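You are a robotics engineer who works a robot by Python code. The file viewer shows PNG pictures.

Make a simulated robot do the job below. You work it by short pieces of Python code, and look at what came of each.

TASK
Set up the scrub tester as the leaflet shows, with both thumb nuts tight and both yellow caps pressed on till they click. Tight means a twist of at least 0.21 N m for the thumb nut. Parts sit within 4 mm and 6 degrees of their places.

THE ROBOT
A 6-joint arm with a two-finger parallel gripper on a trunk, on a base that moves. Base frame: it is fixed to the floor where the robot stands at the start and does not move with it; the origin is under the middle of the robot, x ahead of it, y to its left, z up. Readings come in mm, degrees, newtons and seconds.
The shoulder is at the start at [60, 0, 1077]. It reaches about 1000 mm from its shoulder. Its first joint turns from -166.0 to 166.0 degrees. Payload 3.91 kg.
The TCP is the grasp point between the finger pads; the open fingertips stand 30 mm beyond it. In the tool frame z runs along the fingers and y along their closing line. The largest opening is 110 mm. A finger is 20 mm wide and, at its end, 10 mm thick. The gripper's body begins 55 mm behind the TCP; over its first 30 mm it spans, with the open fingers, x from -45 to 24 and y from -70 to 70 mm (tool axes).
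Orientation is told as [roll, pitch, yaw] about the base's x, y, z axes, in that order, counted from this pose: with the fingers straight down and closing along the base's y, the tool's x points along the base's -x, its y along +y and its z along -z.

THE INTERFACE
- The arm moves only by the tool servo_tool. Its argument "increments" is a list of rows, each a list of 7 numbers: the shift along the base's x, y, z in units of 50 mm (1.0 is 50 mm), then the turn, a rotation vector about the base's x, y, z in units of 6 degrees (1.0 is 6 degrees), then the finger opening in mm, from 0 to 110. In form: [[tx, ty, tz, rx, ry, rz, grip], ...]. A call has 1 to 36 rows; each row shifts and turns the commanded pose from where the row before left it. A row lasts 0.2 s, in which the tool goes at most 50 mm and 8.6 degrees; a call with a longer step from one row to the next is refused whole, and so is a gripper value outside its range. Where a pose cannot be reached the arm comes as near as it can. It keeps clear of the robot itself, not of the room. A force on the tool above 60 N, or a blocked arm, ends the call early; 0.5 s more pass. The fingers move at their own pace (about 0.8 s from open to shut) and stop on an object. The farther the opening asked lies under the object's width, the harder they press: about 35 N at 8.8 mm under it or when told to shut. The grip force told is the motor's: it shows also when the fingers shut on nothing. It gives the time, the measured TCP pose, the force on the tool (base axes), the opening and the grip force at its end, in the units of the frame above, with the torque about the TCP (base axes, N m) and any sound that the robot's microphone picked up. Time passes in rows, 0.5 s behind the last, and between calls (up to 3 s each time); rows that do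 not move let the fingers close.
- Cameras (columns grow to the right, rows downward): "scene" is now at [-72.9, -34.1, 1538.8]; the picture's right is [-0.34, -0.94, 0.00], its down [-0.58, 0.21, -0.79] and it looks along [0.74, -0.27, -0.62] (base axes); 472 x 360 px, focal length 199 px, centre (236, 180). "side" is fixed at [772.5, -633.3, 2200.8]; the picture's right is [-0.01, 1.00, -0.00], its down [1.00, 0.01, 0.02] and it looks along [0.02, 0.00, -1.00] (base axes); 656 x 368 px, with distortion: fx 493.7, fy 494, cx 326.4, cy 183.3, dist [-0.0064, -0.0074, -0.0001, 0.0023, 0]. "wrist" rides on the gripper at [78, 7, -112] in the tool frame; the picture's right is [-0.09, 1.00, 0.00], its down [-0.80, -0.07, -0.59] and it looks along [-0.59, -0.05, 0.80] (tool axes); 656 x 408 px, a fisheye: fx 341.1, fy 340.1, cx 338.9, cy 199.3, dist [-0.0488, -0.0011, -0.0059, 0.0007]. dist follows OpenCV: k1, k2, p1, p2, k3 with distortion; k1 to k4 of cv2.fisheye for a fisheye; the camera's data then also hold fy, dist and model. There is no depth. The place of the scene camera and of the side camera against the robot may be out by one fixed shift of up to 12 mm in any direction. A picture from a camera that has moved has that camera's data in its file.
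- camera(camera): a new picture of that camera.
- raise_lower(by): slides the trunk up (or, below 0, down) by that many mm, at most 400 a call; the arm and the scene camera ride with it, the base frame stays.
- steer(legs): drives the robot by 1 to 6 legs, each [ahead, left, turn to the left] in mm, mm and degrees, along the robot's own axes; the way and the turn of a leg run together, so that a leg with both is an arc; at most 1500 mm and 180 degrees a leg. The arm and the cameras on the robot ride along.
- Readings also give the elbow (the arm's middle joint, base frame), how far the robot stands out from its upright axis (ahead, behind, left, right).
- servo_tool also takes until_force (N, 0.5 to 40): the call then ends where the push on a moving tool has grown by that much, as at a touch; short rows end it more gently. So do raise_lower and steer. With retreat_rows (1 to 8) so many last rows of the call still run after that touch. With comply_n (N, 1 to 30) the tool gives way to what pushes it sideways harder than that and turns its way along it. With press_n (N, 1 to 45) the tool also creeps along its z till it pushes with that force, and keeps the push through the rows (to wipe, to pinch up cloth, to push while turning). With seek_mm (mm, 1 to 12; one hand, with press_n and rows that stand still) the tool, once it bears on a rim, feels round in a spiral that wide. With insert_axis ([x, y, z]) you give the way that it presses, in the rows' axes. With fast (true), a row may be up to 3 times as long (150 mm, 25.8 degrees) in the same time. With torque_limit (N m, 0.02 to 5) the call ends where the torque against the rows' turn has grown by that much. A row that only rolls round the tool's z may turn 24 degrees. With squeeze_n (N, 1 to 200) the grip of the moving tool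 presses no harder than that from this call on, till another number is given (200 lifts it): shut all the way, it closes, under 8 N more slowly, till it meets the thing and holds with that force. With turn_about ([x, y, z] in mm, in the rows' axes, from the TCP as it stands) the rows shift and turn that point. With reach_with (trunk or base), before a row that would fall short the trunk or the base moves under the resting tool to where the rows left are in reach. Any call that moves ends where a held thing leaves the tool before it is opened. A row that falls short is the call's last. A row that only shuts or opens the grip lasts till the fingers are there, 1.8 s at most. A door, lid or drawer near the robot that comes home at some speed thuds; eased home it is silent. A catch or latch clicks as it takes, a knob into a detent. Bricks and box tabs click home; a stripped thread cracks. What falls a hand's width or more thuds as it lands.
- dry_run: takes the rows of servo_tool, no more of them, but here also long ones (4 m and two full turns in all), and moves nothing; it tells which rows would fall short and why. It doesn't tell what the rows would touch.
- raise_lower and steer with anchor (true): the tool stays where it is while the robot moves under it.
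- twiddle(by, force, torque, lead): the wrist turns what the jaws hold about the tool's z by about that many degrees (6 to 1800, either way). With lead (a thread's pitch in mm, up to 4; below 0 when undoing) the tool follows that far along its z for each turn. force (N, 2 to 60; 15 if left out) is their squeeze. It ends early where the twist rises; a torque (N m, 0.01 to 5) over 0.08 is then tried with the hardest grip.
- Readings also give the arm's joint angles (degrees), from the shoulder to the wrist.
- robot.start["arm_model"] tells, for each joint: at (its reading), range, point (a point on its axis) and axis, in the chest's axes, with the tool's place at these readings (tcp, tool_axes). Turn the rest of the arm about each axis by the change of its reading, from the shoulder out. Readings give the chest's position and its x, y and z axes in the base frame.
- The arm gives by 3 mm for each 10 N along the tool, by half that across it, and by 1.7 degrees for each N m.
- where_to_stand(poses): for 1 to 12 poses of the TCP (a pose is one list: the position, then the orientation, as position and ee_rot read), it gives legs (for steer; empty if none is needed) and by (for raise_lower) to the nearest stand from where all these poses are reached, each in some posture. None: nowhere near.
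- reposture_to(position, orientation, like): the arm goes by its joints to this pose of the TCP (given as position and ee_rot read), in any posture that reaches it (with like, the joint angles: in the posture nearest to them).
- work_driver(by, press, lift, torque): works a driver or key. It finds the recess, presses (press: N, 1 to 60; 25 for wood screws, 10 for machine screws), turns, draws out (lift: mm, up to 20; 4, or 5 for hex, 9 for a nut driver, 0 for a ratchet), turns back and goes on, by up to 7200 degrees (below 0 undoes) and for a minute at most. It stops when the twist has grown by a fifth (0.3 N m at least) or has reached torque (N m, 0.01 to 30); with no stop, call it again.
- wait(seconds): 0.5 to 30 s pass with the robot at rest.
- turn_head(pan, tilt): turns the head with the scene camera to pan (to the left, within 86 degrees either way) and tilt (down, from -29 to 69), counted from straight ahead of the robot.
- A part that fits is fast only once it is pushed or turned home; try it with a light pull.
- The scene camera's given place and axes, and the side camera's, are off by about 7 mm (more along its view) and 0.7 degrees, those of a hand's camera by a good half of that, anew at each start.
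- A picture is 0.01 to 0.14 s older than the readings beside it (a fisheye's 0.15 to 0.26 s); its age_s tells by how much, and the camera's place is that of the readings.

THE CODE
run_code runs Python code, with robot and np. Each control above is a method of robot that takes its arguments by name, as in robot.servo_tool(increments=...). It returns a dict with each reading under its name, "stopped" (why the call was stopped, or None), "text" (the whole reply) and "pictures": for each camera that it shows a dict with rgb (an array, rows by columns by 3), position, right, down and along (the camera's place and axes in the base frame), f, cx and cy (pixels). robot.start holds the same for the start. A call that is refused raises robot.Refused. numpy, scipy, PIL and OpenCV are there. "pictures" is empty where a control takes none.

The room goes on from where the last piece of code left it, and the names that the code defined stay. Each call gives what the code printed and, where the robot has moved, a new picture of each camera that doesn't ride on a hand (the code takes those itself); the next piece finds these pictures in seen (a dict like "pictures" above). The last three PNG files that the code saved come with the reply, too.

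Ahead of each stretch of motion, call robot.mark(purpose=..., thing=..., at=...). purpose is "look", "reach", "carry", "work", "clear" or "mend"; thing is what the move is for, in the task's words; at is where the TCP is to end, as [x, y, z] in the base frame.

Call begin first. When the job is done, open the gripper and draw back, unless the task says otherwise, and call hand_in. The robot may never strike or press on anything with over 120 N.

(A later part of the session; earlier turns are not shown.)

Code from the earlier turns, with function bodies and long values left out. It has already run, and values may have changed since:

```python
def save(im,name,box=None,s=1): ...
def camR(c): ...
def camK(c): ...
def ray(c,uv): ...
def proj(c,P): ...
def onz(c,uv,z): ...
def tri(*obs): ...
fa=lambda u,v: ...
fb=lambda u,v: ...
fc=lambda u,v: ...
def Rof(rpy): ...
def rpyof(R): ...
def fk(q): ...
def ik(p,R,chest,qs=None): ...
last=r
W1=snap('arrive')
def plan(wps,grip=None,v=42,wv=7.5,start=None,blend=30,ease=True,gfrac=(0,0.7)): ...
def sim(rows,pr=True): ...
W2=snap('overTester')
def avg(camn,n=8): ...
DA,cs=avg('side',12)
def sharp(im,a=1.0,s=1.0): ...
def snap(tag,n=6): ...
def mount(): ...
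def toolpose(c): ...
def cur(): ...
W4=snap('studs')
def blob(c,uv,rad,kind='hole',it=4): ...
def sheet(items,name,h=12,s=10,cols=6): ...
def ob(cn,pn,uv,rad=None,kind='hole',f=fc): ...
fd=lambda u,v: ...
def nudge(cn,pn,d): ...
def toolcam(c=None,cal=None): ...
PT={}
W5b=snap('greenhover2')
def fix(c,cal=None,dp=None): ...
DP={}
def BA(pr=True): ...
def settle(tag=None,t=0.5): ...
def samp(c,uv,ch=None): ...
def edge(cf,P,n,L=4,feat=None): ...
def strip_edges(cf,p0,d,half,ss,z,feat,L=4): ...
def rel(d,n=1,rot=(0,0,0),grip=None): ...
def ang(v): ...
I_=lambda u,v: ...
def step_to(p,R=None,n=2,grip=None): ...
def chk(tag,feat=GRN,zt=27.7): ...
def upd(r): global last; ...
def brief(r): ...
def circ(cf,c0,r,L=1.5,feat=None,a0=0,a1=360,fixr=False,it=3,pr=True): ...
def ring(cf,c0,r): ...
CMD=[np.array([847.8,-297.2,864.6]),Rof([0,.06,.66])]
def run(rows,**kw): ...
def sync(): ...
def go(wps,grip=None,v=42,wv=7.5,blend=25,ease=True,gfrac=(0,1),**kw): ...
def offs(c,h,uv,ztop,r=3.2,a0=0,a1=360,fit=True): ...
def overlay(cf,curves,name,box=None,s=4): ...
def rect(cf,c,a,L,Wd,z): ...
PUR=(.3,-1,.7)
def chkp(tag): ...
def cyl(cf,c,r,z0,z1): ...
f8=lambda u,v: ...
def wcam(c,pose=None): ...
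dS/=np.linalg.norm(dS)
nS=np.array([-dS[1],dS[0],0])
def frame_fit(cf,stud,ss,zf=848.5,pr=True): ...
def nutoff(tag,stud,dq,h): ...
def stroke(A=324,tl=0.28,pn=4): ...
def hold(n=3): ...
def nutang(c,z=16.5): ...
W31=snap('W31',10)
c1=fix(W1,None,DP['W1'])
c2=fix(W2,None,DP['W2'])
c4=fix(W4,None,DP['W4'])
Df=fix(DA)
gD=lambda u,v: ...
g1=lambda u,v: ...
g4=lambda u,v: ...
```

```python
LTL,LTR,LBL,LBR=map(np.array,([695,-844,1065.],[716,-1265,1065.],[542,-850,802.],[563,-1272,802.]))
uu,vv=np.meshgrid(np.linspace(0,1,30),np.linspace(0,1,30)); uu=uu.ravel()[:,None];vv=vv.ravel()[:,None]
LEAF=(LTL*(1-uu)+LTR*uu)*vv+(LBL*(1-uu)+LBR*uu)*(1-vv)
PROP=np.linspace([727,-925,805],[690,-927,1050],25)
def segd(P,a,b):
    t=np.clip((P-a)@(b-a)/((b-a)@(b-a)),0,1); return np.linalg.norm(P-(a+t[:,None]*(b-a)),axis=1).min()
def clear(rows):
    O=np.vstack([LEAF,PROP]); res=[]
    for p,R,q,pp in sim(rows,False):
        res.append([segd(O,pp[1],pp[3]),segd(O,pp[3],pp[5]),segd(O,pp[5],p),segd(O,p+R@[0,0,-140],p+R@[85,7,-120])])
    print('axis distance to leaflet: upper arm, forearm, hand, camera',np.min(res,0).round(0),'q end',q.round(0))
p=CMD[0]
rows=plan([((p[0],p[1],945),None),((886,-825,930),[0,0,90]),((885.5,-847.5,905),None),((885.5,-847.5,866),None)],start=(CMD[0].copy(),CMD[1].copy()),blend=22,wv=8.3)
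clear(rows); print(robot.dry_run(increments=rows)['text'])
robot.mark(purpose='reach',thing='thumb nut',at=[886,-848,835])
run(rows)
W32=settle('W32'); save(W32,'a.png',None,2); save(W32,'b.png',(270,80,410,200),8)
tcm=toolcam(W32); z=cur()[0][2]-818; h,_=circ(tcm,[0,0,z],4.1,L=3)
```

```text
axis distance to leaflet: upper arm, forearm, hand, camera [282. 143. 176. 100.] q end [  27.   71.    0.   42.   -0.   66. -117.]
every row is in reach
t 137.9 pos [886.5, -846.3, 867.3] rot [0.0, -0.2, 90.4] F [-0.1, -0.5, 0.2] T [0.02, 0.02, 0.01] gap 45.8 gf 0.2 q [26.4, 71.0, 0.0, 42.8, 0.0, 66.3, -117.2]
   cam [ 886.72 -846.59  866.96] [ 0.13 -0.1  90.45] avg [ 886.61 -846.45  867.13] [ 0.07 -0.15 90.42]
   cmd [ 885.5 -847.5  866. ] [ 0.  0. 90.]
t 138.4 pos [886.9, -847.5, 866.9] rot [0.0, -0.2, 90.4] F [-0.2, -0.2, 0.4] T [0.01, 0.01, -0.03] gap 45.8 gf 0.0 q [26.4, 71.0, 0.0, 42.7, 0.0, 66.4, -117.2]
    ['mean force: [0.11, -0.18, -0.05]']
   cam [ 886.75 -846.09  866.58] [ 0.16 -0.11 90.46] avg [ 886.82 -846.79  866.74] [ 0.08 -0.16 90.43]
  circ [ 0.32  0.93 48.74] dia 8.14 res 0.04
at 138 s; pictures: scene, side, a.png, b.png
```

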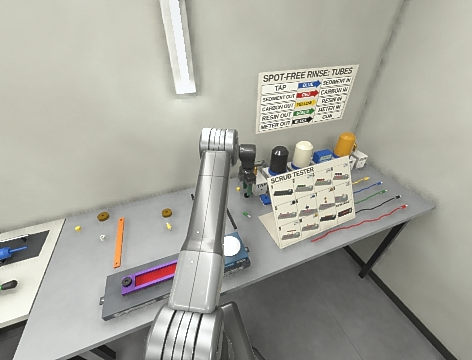

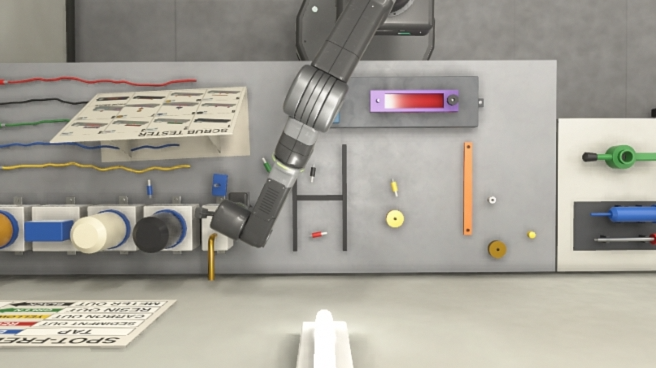

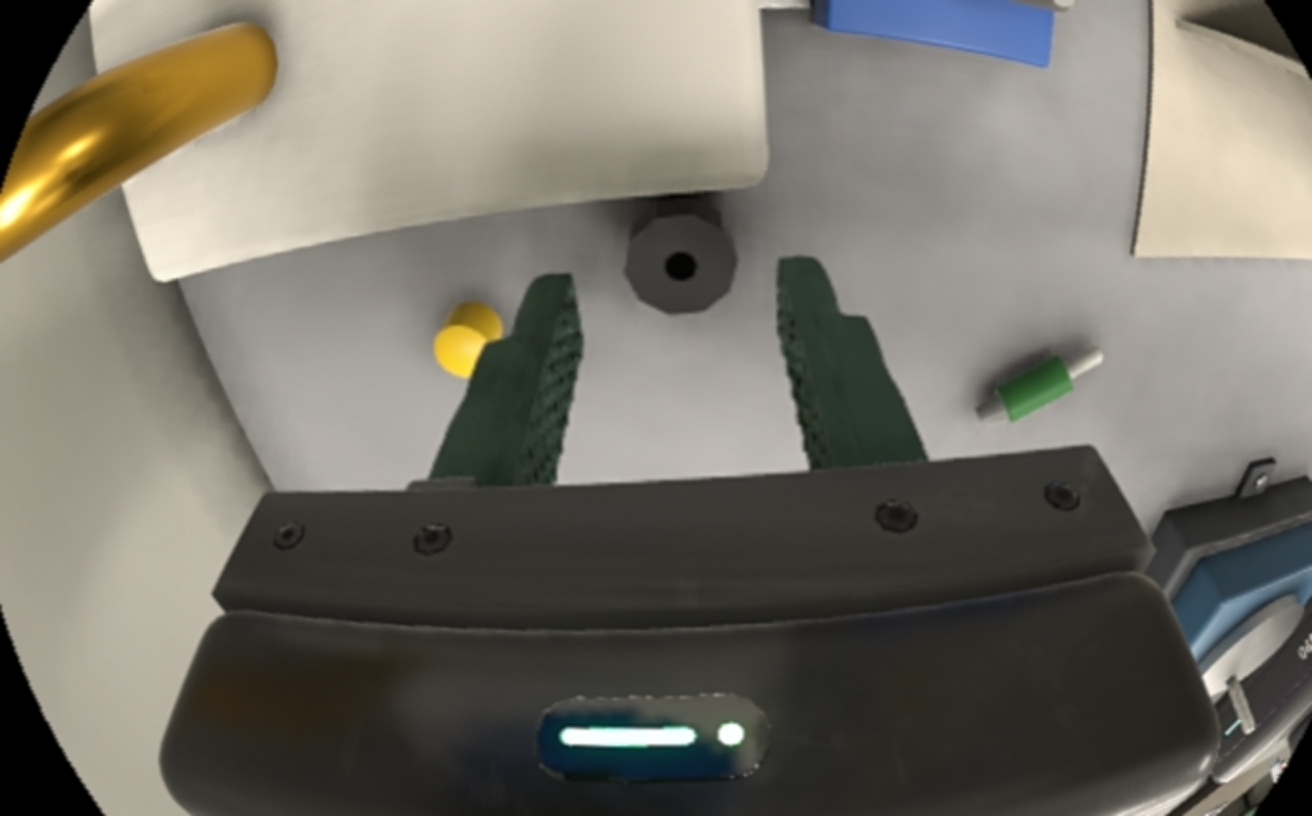

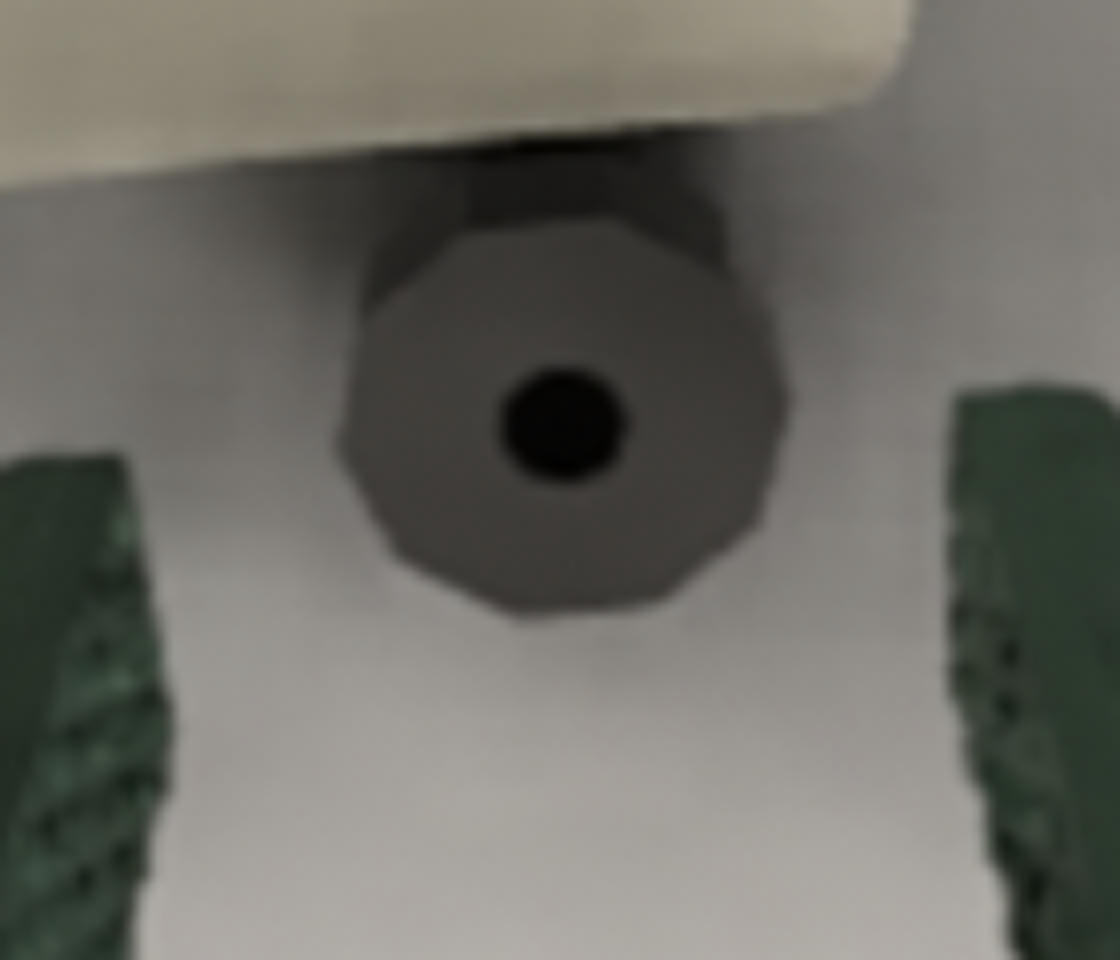

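```python
V=onz(tcm,[f8(*a) for a in [(462,235),(612,217),(790,395),(760,524),(662,603),(517,619),(398,557),(337,442)]],z)
va=np.mean([ang(v-h)%36 for v in V]); print(va)
p,R=cur(); d=R@h; print(d)
go([((CMD[0][0]+d[0]*.8,CMD[0][1]+d[1]*.8,834.5),[0,0,90.3-va])],v=10,wv=6,until_force=6)
if not last['stopped']:
    run(rel([0,0,0],1,grip=16))
    W33=snap('W33'); save(W33,'b.png',(270,100,410,220),8)
    zn=cur()[0][2]-818; tcm=toolcam(W33); hn,_=circ(tcm,[0,0,zn],4.1,L=2.5)
```

```text
15.762668068816122
[ -0.991  -0.192 -48.738]
t 140.4 pos [884.1, -846.5, 835.7] rot [0.2, 0.0, 74.8] F [0.2, 0.8, 0.0] T [-0.01, 0.04, 0.01] gap 45.8 gf 0.1 q [26.5, 73.6, 0.0, 42.8, -0.1, 63.7, -101.6]
   cam [ 884.67 -846.84  835.13] [ 0.3  -0.09 74.66] avg [ 884.39 -846.67  835.41] [ 0.25 -0.04 74.73]
   cmd [ 884.71 -847.65  834.5 ] [ 0.    0.   74.54]
t 141.1 pos [884.0, -847.0, 835.4] rot [0.3, -0.1, 74.8] F [1.2, -1.0, 1.3] T [-0.02, -0.01, -0.01] gap 28.9 gf 34.9 q [26.5, 73.7, 0.0, 42.6, 0.0, 63.9, -101.7]
    ['mean force: [0.18, 0.11, 0.26]']
   cam [ 884.33 -848.4   833.62] [ 0.37  0.   74.79] avg [ 884.16 -847.7   834.51] [ 0.33 -0.05 74.8 ]
   cmd [ 884.71 -847.65  834.5 ] [ 0.    0.   74.54]
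  circ [-1.3   0.11 16.51] dia 8.27 res 0.03
at 141 s; pictures: scene, side, b.png
```

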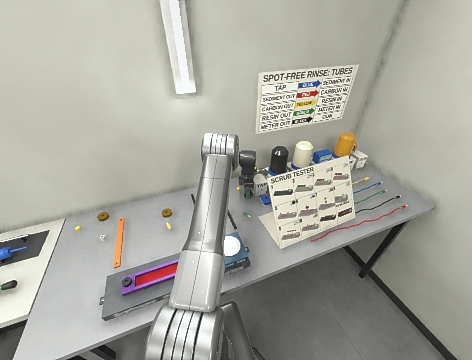

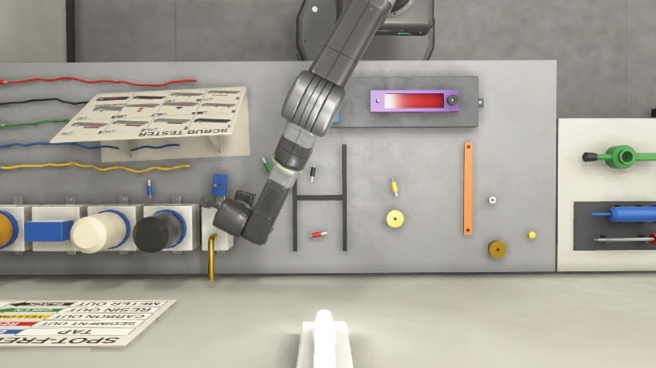

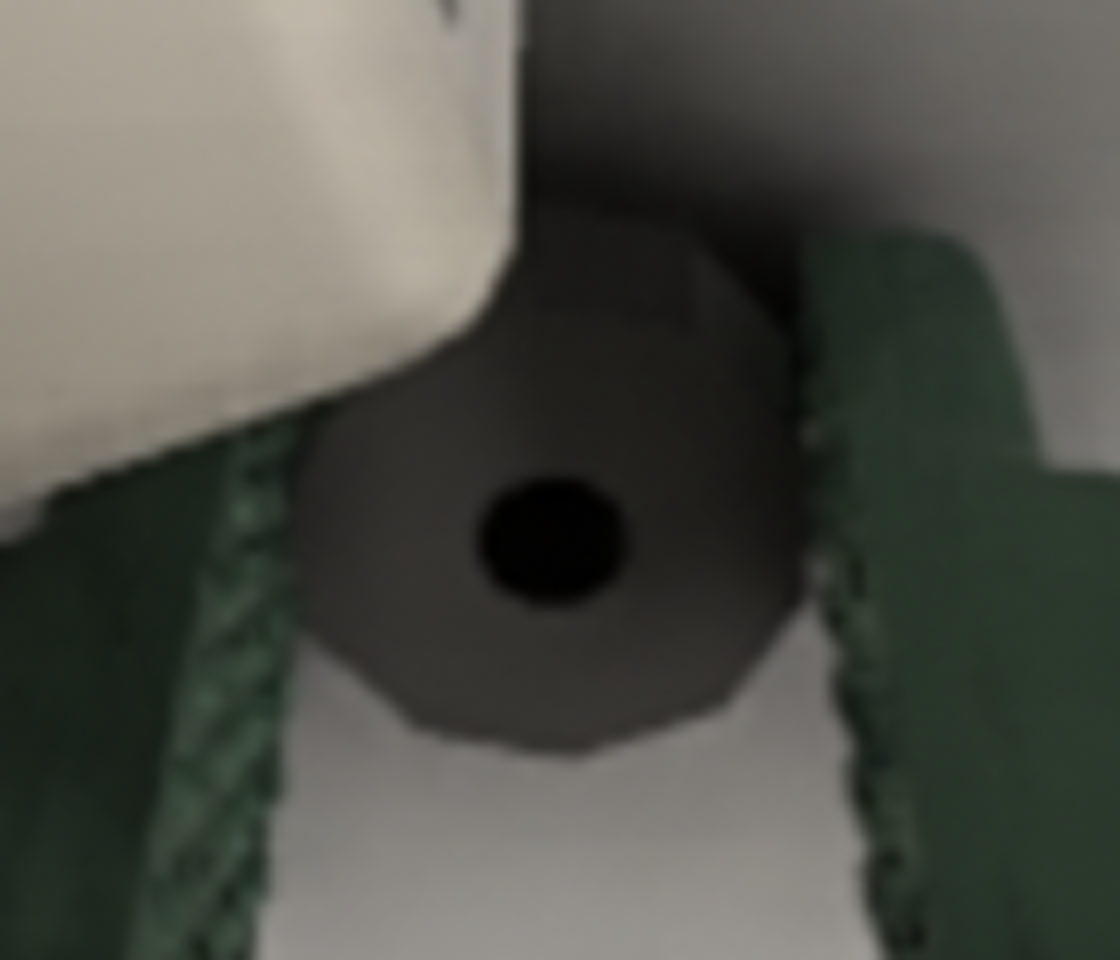

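```python
robot.mark(purpose='carry',thing='thumb nut',at=[585,-489,890])
p=CMD[0]; Rn=Rof([0,0,90.7]); tg=np.array([584.7,-487.6,0])-Rn@hn
rows=plan([((p[0],p[1]+3,900),None),((860,-790,950),None),((tg[0],tg[1],970),Rn),((tg[0],tg[1],938),Rn)],start=(CMD[0].copy(),CMD[1].copy()),blend=20)
clear(rows); print(robot.dry_run(increments=rows)['text']); run(rows)
W34=settle('W34'); save(W34,'a.png',None,2)
tcm=toolcam(W34); hn,_=circ(tcm,hn,4.1,L=2)
cf=wcam(W34); T=np.array([584.7,-487.6,860])
sheet([(cf,proj(cf,T).round(),'stud',[ring(cf,T,3)]),(cf,proj(cf,T).round(),'')],'b.png',h=16,s=14,cols=2); print(proj(cf,T).round())
```

```text
axis distance to leaflet: upper arm, forearm, hand, camera [277. 139. 158.  87.] q end [-10.  27.   0. 123.   0.  30. -81.]
every row is in reach
t 145.5 pos [584.4, -488.5, 939.5] rot [0.1, 0.3, 91.1] F [-0.6, -0.7, -0.3] T [-0.03, -0.01, 0.03] gap 28.9 gf 34.9 q [-10.2, 27.2, 0.0, 122.9, -0.5, 30.0, -80.6]
   cam [ 585.3  -488.66  940.02] [ 0.09  0.31 90.94] avg [ 584.85 -488.58  939.76] [ 0.1   0.31 91.02]
   cmd [ 584.83 -488.9   938.  ] [ 0.   0.  90.7]
t 146.0 pos [584.5, -488.5, 939.5] rot [0.1, 0.3, 91.1] F [0.7, -0.2, -0.9] T [0.02, -0.03, 0.04] gap 28.9 gf 35.3 q [-10.2, 27.2, 0.0, 122.9, -0.6, 30.0, -80.6]
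    ['mean force: [-0.13, 0.17, 0.01]']
   cam [ 585.3  -488.69  940.  ] [ 0.09  0.33 90.94] avg [ 584.9  -488.59  939.75] [ 0.1   0.31 91.02]
  circ [-1.27  0.06 16.51] dia 8.21 res 0.02
[339. 114.]
at 146 s; pictures: scene, side, a.png, b.png
```

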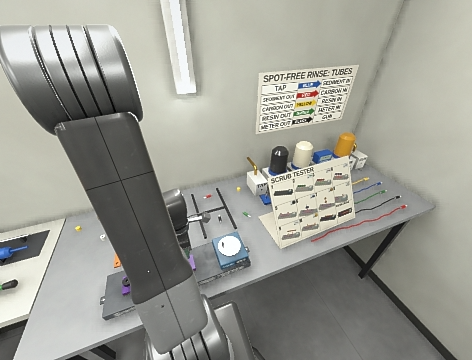

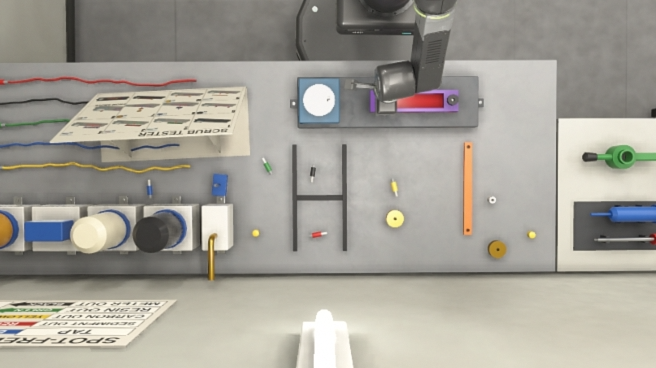

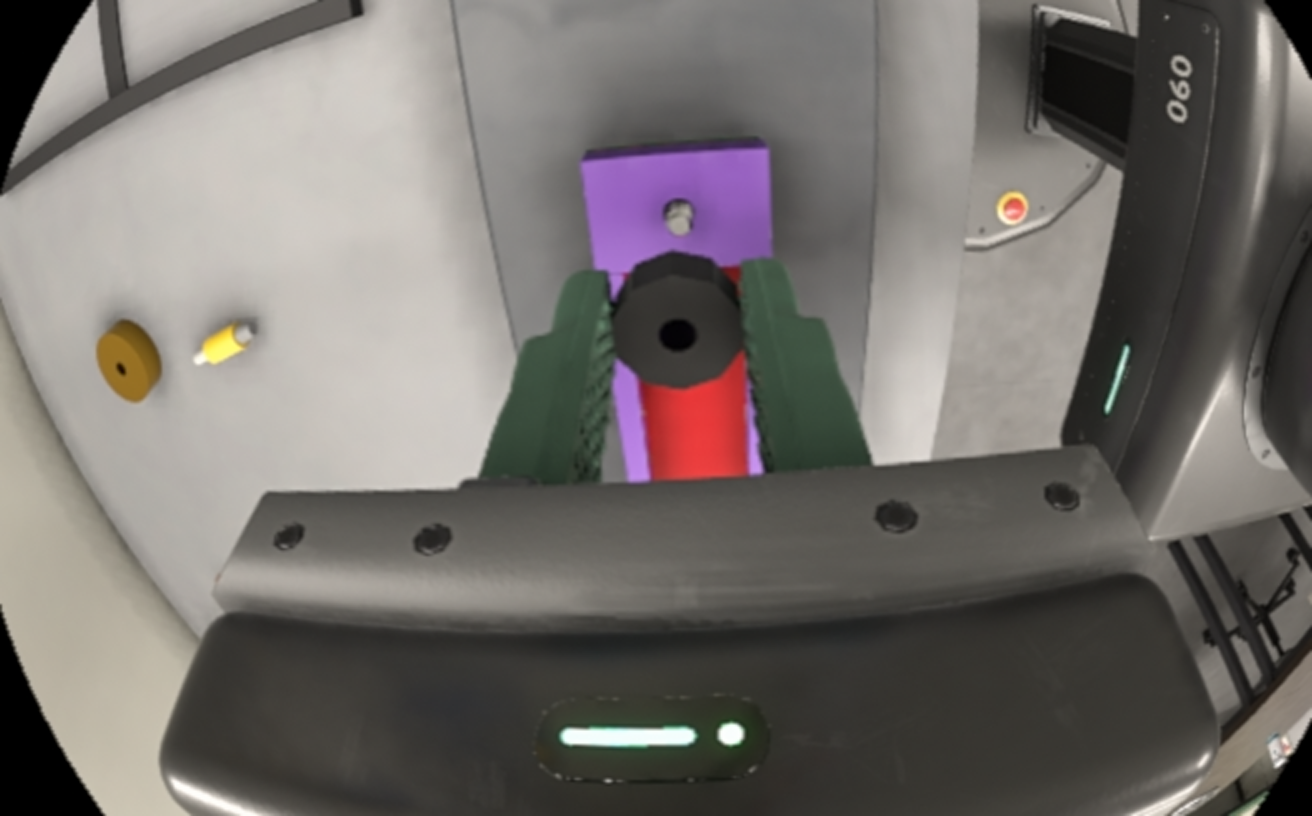

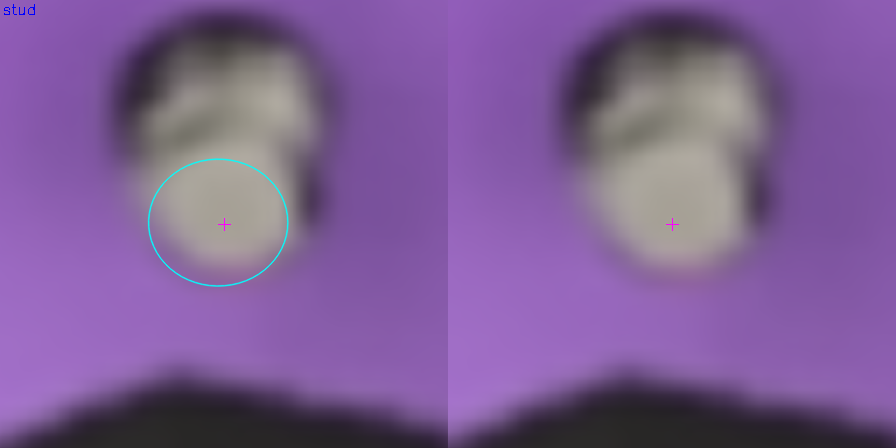

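```python
def end_fit(cf,ss,zf=850):
    S=PT['sR'].copy(); d=dS; n=nS
    for it in range(3):
        S[2]=zf
        E=[edge(cf,S+np.array(ss)[:,None]*d+sg*29*n,n,3.5,PUR)[0] for sg in(-1,1)]
        o=[np.median((e-S)@n) for e in E]; wd=o[1]-o[0]; S=S+n*(o[0]+o[1])/2
        if it<2: zf=cf['position'][2]-(cf['position'][2]-zf)*58/wd
    E,st=edge(cf,S+20.3*d+np.linspace(-20,20,21)[:,None]*n,d,2.2,(0,0,1)); e=np.median((E-S)@d)
    Q=S+e*d; print('  end',Q.round(2),((E-S)@d).std().round(2)); return Q
Q=end_fit(cf,np.arange(-14,18,1)); T=onz(cf,(339.2,112.6),Q[2]+9.5); dq=T-Q; print(dq)
p,R=cur(); o=T-(p+R@[hn[0],hn[1],34.5]); print(o)
go([((CMD[0][0]+.7*o[0],CMD[0][1]+.7*o[1],896.5),None)],v=20)
W35=settle('W35'); cf=wcam(W35); Q=end_fit(cf,np.arange(6,18,.5)); p,R=cur(); o=Q+dq-(p+R@[hn[0],hn[1],34.5]); print(o)
save(W35,'a.png',(200,0,470,250),4)
```

```text
end [ 584.51 -509.06  850.07] 0.04
[-0.245 20.798  9.5  ]
[ -0.497  -0.74  -45.67 ]
t 147.2 pos [584.8, -489.3, 897.5] rot [0.1, 0.3, 91.1] F [0.2, 0.4, -0.8] T [0.02, 0.02, 0.03] gap 28.9 gf 35.0 q [-10.0, 35.3, 0.0, 124.2, -0.8, 20.6, -80.5]
   cam [ 584.94 -489.18  897.41] [ 0.05  0.33 90.97] avg [ 584.87 -489.24  897.45] [ 0.07  0.31 91.04]
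   cmd [ 584.48 -489.42  896.5 ] [ 0.   0.  90.7]
t 147.7 pos [584.8, -488.6, 897.5] rot [0.1, 0.3, 91.1] F [-0.3, 0.4, -0.2] T [0.0, 0.0, -0.01] gap 28.9 gf 35.4 q [-10.0, 35.4, 0.0, 124.1, -0.8, 20.6, -80.5]
    ['mean force: [0.24, 0.06, -0.36]']
   cam [ 585.39 -488.9   896.31] [ 0.08  0.33 90.89] avg [ 585.09 -488.75  896.91] [ 0.09  0.31 91.  ]
  end [ 585.06 -508.23  849.84] 0.15
[-0.152  0.24  -3.066]
at 148 s; pictures: scene, side, a.png
```

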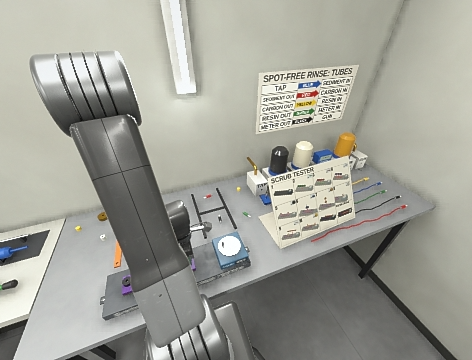

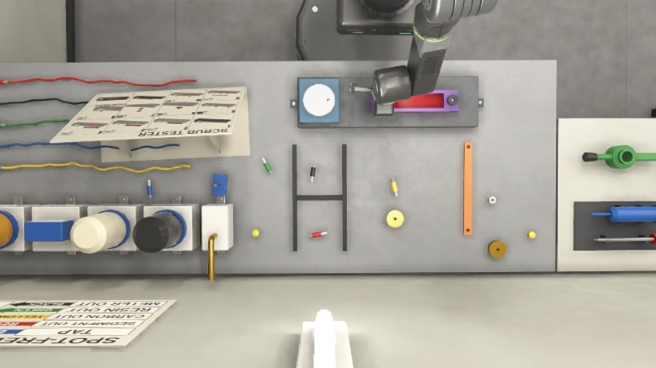

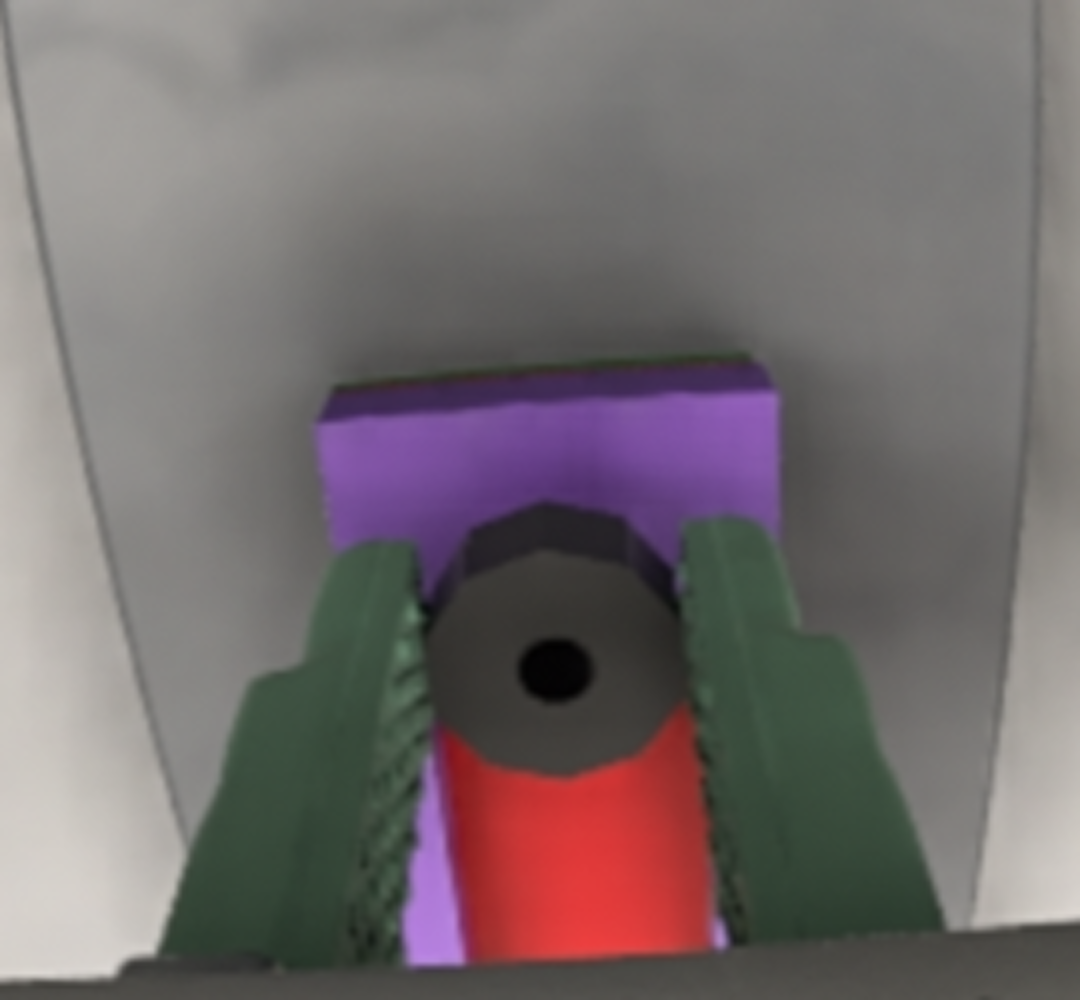

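```python
r=run(rel([0,0,-10],8),until_force=6)
if r['stopped'] and cur()[0][2]<891.5:
    robot.mark(purpose='work',thing='thumb nut',at=[585,-488,884])
    off=CMD[1]@[hn[0],hn[1],0]; AX=CMD[0]+off
    try:
        r=run(rel([0,0,0],11,(0,0,-248)),press_n=4,torque_limit=0.28,turn_about=off.tolist())
    except robot.Refused as e:
        print(e); r=run(rel([0,0,0],30,(0,0,-248)),press_n=4,torque_limit=0.28,turn_about=off.tolist())
    CMD[0][:2]=(AX-CMD[1]@[hn[0],hn[1],0])[:2]
    W36=snap('W36'); save(W36,'a.png',(200,0,470,250),4); circ(toolcam(W36),hn,4.1,L=2); print(nutang(W36))
```

```text
t 149.8 pos [584.5, -489.2, 889.8] rot [0.2, 0.3, 91.1] F [-2.3, -0.8, -2.6] T [0.03, 0.04, 0.02] gap 28.9 gf 35.2 q [-10.1, 36.8, 0.0, 124.2, -0.8, 19.2, -80.5]
    ["stopped in row 8: the force on the tool changed by as much as was asked; the commanded pose now lies on the row's line, as far along as the tool got"]
   cam [ 586.31 -489.46  889.82] [ 0.12  0.32 91.02] avg [ 585.41 -489.33  889.81] [ 0.16  0.31 91.06]
   cmd [ 584.48 -489.42  889.81] [ 0.   0.  90.7]
t 152.8 pos [587.0, -486.8, 889.1] rot [0.1, 0.0, -157.0] F [-1.2, 2.6, 4.7] T [0.03, 0.01, 0.03] gap 28.9 gf 35.4 q [-10.3, 37.0, 0.0, 124.0, -0.3, 18.8, 167.2]
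   cam [ 587.37 -487.41  889.38] [   0.13    0.2  -156.93] avg [ 587.19 -487.11  889.24] [   0.12    0.1  -156.97]
   cmd [ 584.48 -489.42  889.24] [   0.     0.  -157.3]
  circ [-1.02  0.05 16.51] dia 8.22 res 0.04
(np.float64(-1.09), np.float64(0.114))
at 153 s; pictures: scene, side, a.png
```

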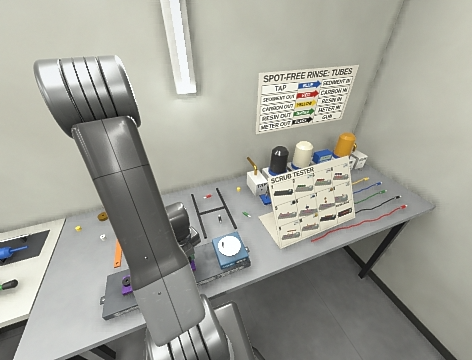

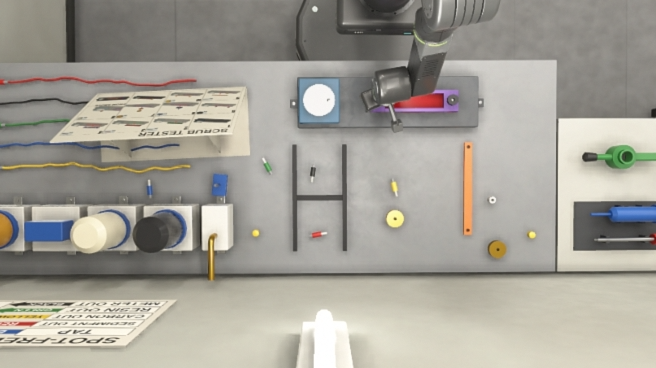

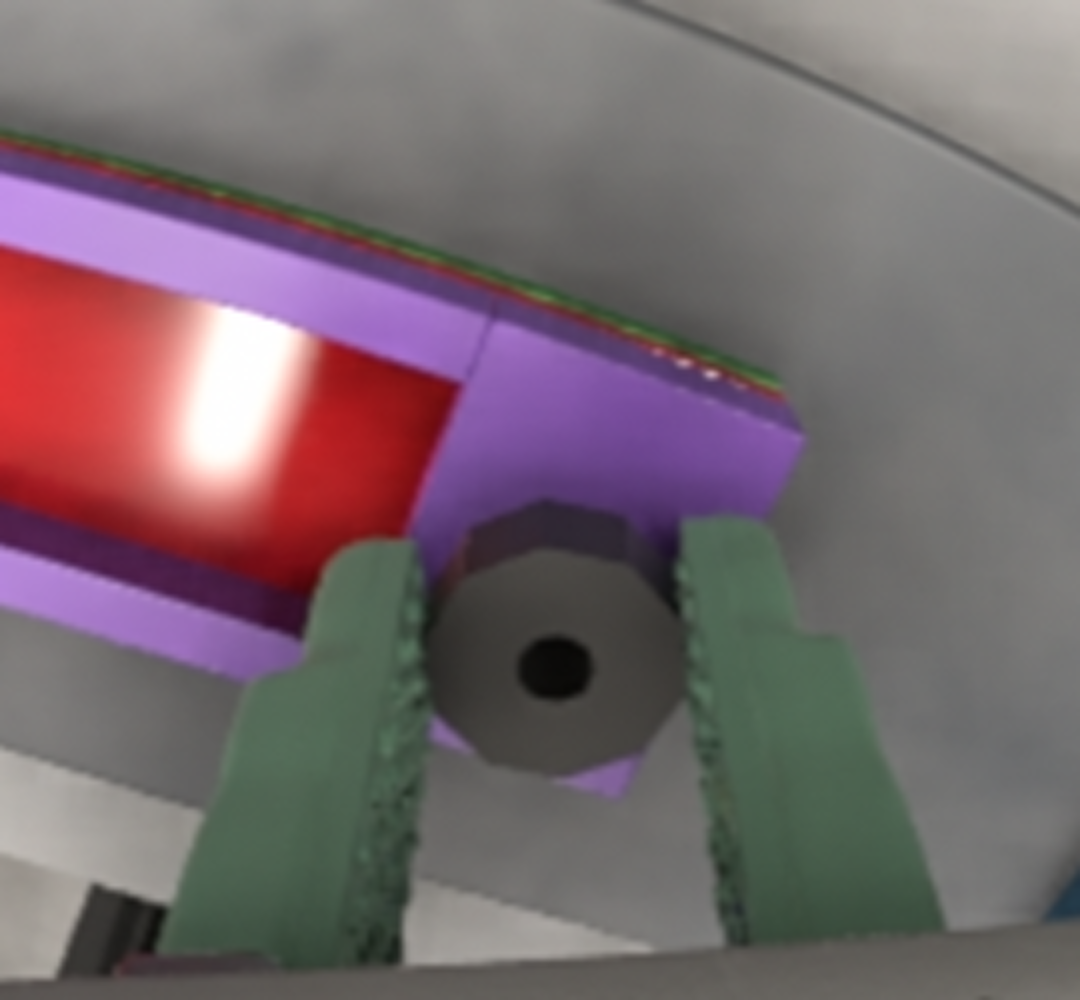

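```python
def windback(A=324,sh=(0,0,.8)):
    n=int(np.ceil(A/23.9))
    rows=rel([0,0,0],1,grip=38)+rel(sh,1,(0,0,8),grip=38)+rel([0,0,0],n,(0,0,A-8),grip=38)+rel([0,0,0],1,grip=16)
    d=robot.dry_run(increments=rows)['text']; assert 'every row' in d,d
    return run(rows)
for k in range(4):
    r=windback(324,(-1.1,-.05,.9) if k==0 else (0,0,.8))
    if r['stopped']:break
    r=run(rel([0,0,0],14,(0,0,-324)),press_n=4,torque_limit=.22)
    c=snap('t',2); circ(toolcam(c),[0,0,zn],4.1,L=2.5)
    if r['stopped'] or 'sound' in r['text']:break
save(c,'a.png',(200,0,470,250),4)
```

```text
t 158.1 pos [586.1, -487.5, 888.7] rot [-0.1, -0.1, 166.9] F [0.2, 0.2, -0.7] T [-0.02, 0.04, 0.0] gap 28.5 gf 34.7 q [-10.1, 37.0, 0.0, 124.1, 0.4, 18.9, -157.5]
   cam [ 584.57 -487.52  888.83] [ -0.05  -0.12 166.85] avg [ 585.33 -487.51  888.76] [ -0.07  -0.11 166.87]
   cmd [ 584.45 -487.66  890.14] [  0.    0.  166.7]
t 161.9 pos [584.9, -488.5, 886.8] rot [-0.1, 0.0, -157.4] F [0.9, -1.7, 4.7] T [0.04, 0.01, 0.06] gap 28.3 gf 34.6 q [-10.2, 37.3, 0.0, 124.1, 0.2, 18.7, 167.1]
   cam [ 585.8  -486.51  887.27] [  -0.14    0.   -157.45] avg [ 585.35 -487.51  887.03] [  -0.12    0.   -157.42]
   cmd [ 584.45 -487.66  887.03] [   0.     0.  -157.3]
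  circ [ 0.07  0.04 16.51] dia 8.32 res 0.04
t 166.4 pos [584.5, -488.5, 886.8] rot [0.0, -0.1, 167.1] F [0.2, 0.4, -0.3] T [0.02, 0.0, 0.01] gap 27.0 gf 34.8 q [-10.2, 37.3, 0.0, 124.1, 0.2, 18.8, -157.4]
   cam [ 584.18 -487.64  887.54] [  0.09  -0.15 167.19] avg [ 584.34 -488.07  887.17] [  0.04  -0.12 167.15]
   cmd [ 584.45 -487.66  887.83] [  0.    0.  166.7]
t 170.2 pos [584.5, -488.0, 886.6] rot [-0.1, -0.1, -157.2] F [-0.7, -0.2, 1.1] T [-0.02, -0.03, 0.08] gap 26.9 gf 35.2 q [-10.3, 37.5, 0.0, 124.2, -0.3, 18.4, 167.4]
   cam [ 585.39 -487.31  884.9 ] [   0.11   -0.18 -157.16] avg [ 584.94 -487.66  885.75] [   0.01   -0.14 -157.18]
   cmd [ 584.45 -487.66  885.75] [   0.     0.  -157.3]
  circ [ 0.62  0.06 16.51] dia 8.25 res 0.05
t 174.8 pos [584.8, -487.9, 886.4] rot [0.1, 0.1, 166.9] F [0.2, -2.0, -0.9] T [-0.02, 0.04, 0.0] gap 27.9 gf 35.0 q [-10.4, 37.5, 0.0, 124.4, -0.6, 17.9, -156.3]
   cam [ 585.33 -487.82  885.85] [  0.1    0.3  166.93] avg [ 585.07 -487.86  886.12] [  0.1    0.2  166.92]
   cmd [ 584.45 -487.66  886.55] [  0.    0.  166.7]
t 178.5 pos [584.8, -487.6, 885.4] rot [-0.1, -0.1, -157.0] F [1.6, -2.8, 0.9] T [-0.01, -0.02, 0.04] gap 27.5 gf 35.2 q [-10.2, 37.7, 0.0, 124.2, 0.1, 18.0, 166.9]
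   cam [ 585.23 -486.28  886.21] [  -0.01    0.04 -157.06] avg [ 585.01 -486.94  885.8 ] [  -0.05   -0.03 -157.03]
   cmd [ 584.45 -487.66  885.8 ] [   0.     0.  -157.3]
  circ [ 0.06  0.04 16.51] dia 8.31 res 0.05
t 183.1 pos [585.0, -487.6, 885.5] rot [0.3, -0.3, 166.7] F [-0.4, 0.5, -0.2] T [0.01, 0.01, 0.03] gap 28.7 gf 35.2 q [-10.3, 37.8, 0.0, 124.1, -0.5, 18.3, -156.2]
   cam [ 586.5  -486.6   885.14] [  0.27  -0.08 166.69] avg [ 585.75 -487.1   885.32] [  0.29  -0.19 166.7 ]
   cmd [ 584.45 -487.66  886.6 ] [  0.    0.  166.7]
t 186.3 pos [584.9, -487.5, 884.2] rot [0.1, 0.1, -85.2] F [-1.7, 0.2, 2.1] T [-0.08, 0.28, -0.26] gap 26.7 gf 35.0 q [-10.0, 38.0, 0.0, 124.1, 0.2, 17.8, 94.7]
    ['stopped in row 12: the torque grew by the amount asked; the commanded pose is now the measured one']
   cam [ 584.4  -487.02  883.92] [  0.     0.03 -85.27] avg [ 584.65 -487.26  884.06] [  0.05   0.07 -85.23]
   cmd [ 584.45 -487.66  884.06] [   0.      0.   -111.01]
  circ [ 0.86  0.01 16.51] dia 8.33 res 0.06
at 186 s; pictures: scene, side, a.png
```

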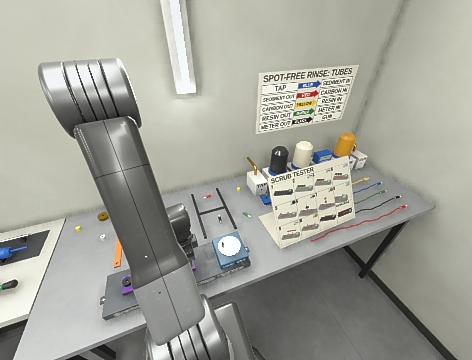

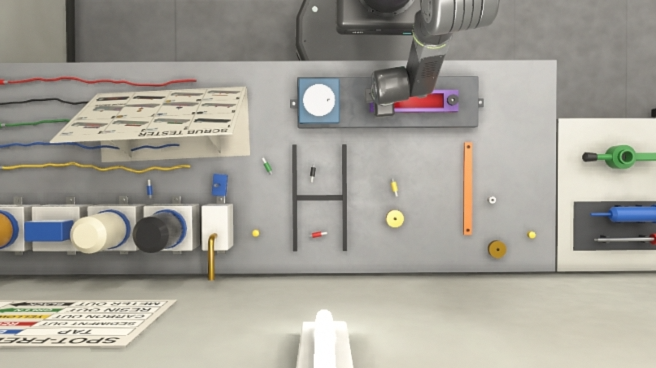

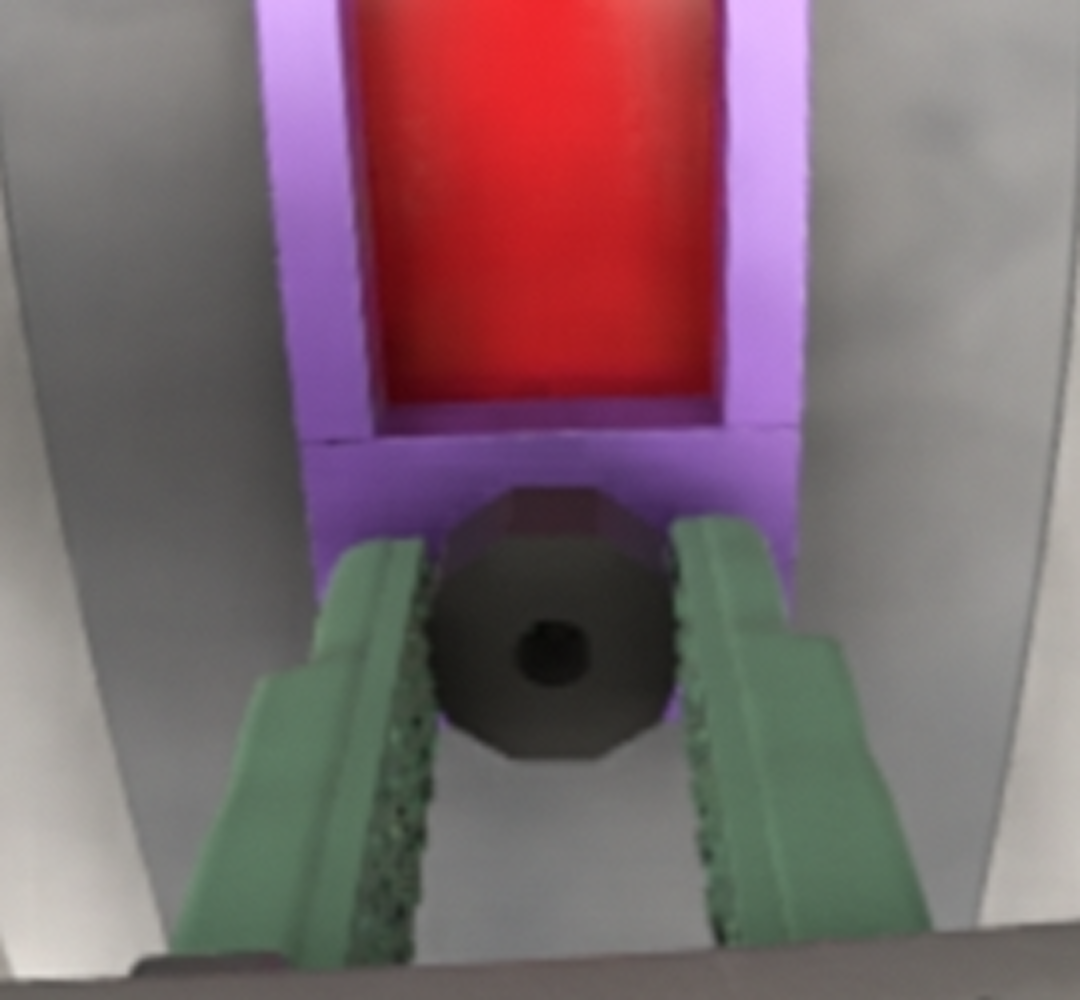

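```python
sync(); ca=snap('n2a',8)
def bedang(c):
    a=89.3+cur_yaw; return strip_edges(toolcam(c),[0,0],[np.cos(np.radians(a)),np.sin(np.radians(a))],70,np.arange(0,50,2),55,None,6)[:,1].mean()
cur_yaw=-85.2
print(nutang(ca),bedang(ca))
run(rel([0,0,0],4,(0,0,-2.4))); t=hold(2)
cb=snap('n2b',8); print(nutang(cb),bedang(cb))
```

```text
mid off 0.04  ang -1.621  width 139.51 conv -0.010 sd [0.059 0.051]
(np.float64(-13.48), np.float64(0.065)) -1.6214004746148145
t 187.5 pos [584.9, -487.5, 884.2] rot [-0.2, 0.1, -86.2] F [-2.4, -0.2, -0.9] T [0.0, 0.11, 0.41] gap 26.7 gf 35.0 q [-10.0, 38.0, 0.0, 124.0, 0.2, 18.1, 95.9]
   cam [ 585.5  -487.9   884.62] [ -0.19   0.05 -86.29] avg [ 585.2  -487.7   884.41] [ -0.2    0.07 -86.25]
   cmd [ 584.65 -487.26  884.06] [  0.05   0.07 -87.63]
  torques [0.41, 0.23, 0.07] yaw -86.7 96.3
  mid off 0.39  ang -1.662  width 139.46 conv 0.079 sd [0.052 0.052]
(np.float64(-13.68), np.float64(0.091)) -1.662441532837489
at 188 s; pictures: scene, side
```

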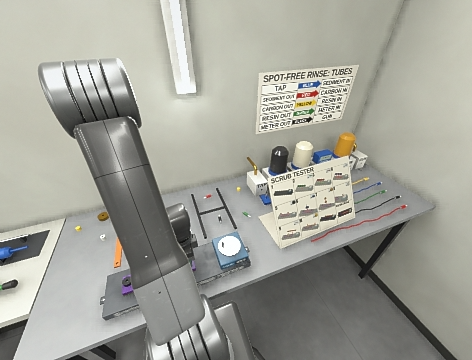

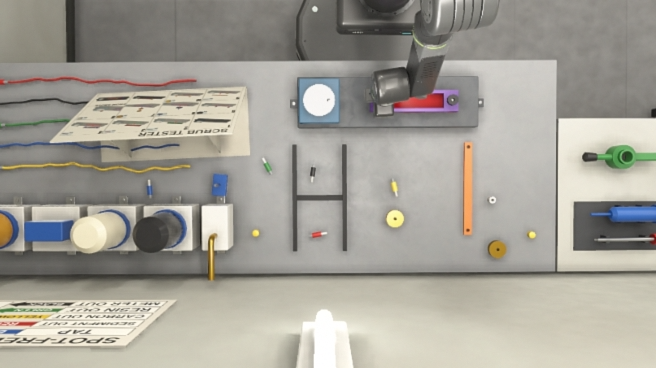

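```python
run(rel([0,0,0],3,(0,0,-3))); t=hold(2)
cc=snap('n2c',8); print(nutang(cc),bedang(cc))
```

```text
t 189.3 pos [584.9, -487.5, 884.2] rot [-0.2, -0.1, -89.3] F [-1.3, -2.9, 0.0] T [-0.02, -0.12, 0.38] gap 26.7 gf 34.7 q [-10.1, 38.0, 0.0, 124.0, -0.1, 18.2, 99.2]
   cam [ 584.47 -487.83  884.21] [ -0.24  -0.09 -89.47] avg [ 584.69 -487.66  884.21] [ -0.22  -0.1  -89.39]
   cmd [ 584.65 -487.26  884.06] [  0.05   0.07 -90.63]
  torques [0.38, 0.33, 0.18] yaw -89.7 99.6
  mid off 0.47  ang -4.683  width 139.86 conv 0.090 sd [0.115 0.06 ]
(np.float64(-13.73), np.float64(0.08)) -4.682610105718799
at 190 s; pictures: scene, side
```

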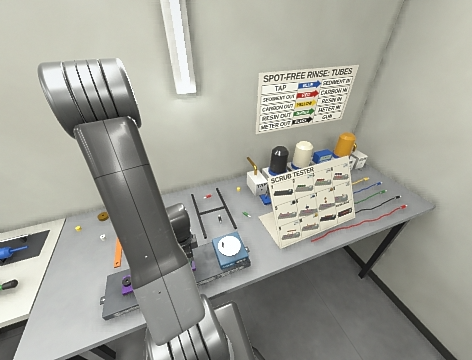

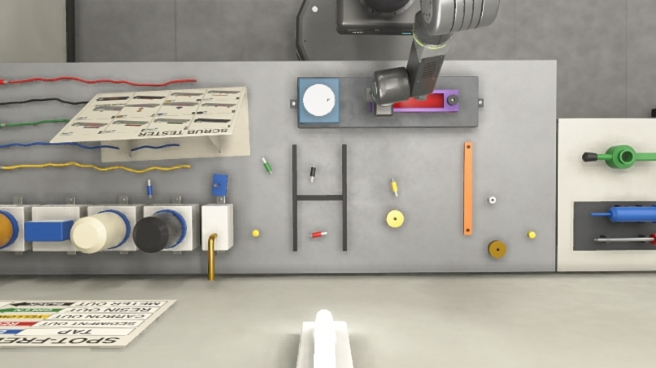

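```python
run(rel([0,0,0],4,(0,0,-8))); t=hold(3)
cc=snap('n2d',8); cur_yaw=-97; print(nutang(cc),bedang(cc))
```

```text
t 191.3 pos [584.7, -487.5, 884.2] rot [0.0, -0.1, -97.0] F [-1.5, -1.4, 0.1] T [0.08, 0.27, 0.61] gap 26.8 gf 34.8 q [-10.2, 38.0, 0.0, 124.2, -0.3, 17.8, 107.1]
   cam [ 584.95 -487.5   884.93] [ -0.03  -0.13 -97.07] avg [ 584.83 -487.5   884.57] [ -0.01  -0.11 -97.04]
   cmd [ 584.65 -487.26  884.06] [  0.05   0.07 -98.63]
  torques [0.61, 0.3, 0.29, 0.34] yaw -97.6 107.8
  mid off 0.44  ang -0.793  width 139.49 conv 0.056 sd [0.049 0.037]
(np.float64(-14.66), np.float64(0.081)) -0.7925640955877502
at 193 s; pictures: scene, side
```

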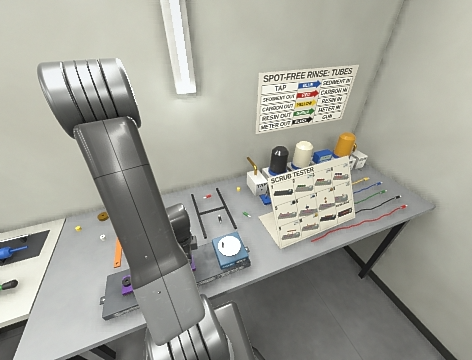

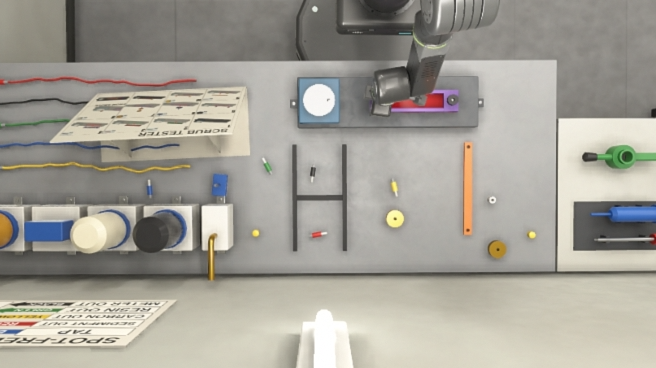

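```python
robot.mark(purpose='clear',thing='thumb nut',at=[585,-487,915])
run(rel([0,0,0],1,grip=42))
robot.mark(purpose='reach',thing='thumb nut',at=[582,-287,884])
p=CMD[0]
go([((p[0],p[1],922),None),((582.4,-287.6,922),[0,0,-76]),((582.4,-287.6,884.5),None)],blend=15)
c=settle('W37'); h,_=circ(toolcam(c),[0,0,cur()[0][2]-867.3],4.1,L=3); print(nutang(c))
save(c,'a.png',(200,0,470,250),4)
```

```text
t 193.3 pos [585.2, -487.1, 884.4] rot [-0.1, -0.1, -98.2] F [-0.2, -0.1, 0.6] T [-0.05, -0.01, -0.01] gap 41.8 gf 0.1 q [-10.2, 38.0, 0.0, 124.3, -0.3, 17.8, 108.3]
    ['mean force: [0.41, -1.32, 0.55]']
   cam [ 584.85 -488.31  883.07] [ -0.24  -0.13 -98.11] avg [ 585.02 -487.71  883.74] [ -0.17  -0.11 -98.16]
   cmd [ 584.65 -487.26  884.06] [  0.05   0.07 -98.63]
t 195.6 pos [583.5, -286.7, 883.5] rot [-0.2, 0.1, -75.3] F [-0.2, -0.6, 1.1] T [-0.01, 0.03, -0.04] gap 41.8 gf 0.0 q [-43.4, 40.2, 0.0, 115.7, 0.3, 24.2, 118.1]
   cam [ 581.55 -286.9   883.96] [ -0.19   0.17 -75.3 ] avg [ 582.53 -286.8   883.73] [ -0.19   0.13 -75.3 ]
   cmd [ 582.4 -287.6  884.5] [  0.   0. -76.]
t 196.1 pos [583.5, -286.8, 883.5] rot [-0.2, 0.2, -75.3] F [-0.1, -0.1, 0.5] T [0.01, -0.03, 0.01] gap 41.8 gf 0.0 q [-43.3, 40.1, 0.0, 115.7, 0.4, 24.2, 118.0]
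    ['mean force: [0.13, -0.08, -0.13]']
   cam [ 581.67 -287.06  884.02] [ -0.18   0.19 -75.31] avg [ 582.58 -286.93  883.76] [ -0.19   0.19 -75.31]
  circ [-0.32 -0.33 16.46] dia 8.11 res 0.11
(np.float64(0.54), np.float64(0.214))
at 196 s; pictures: scene, side, a.png
```

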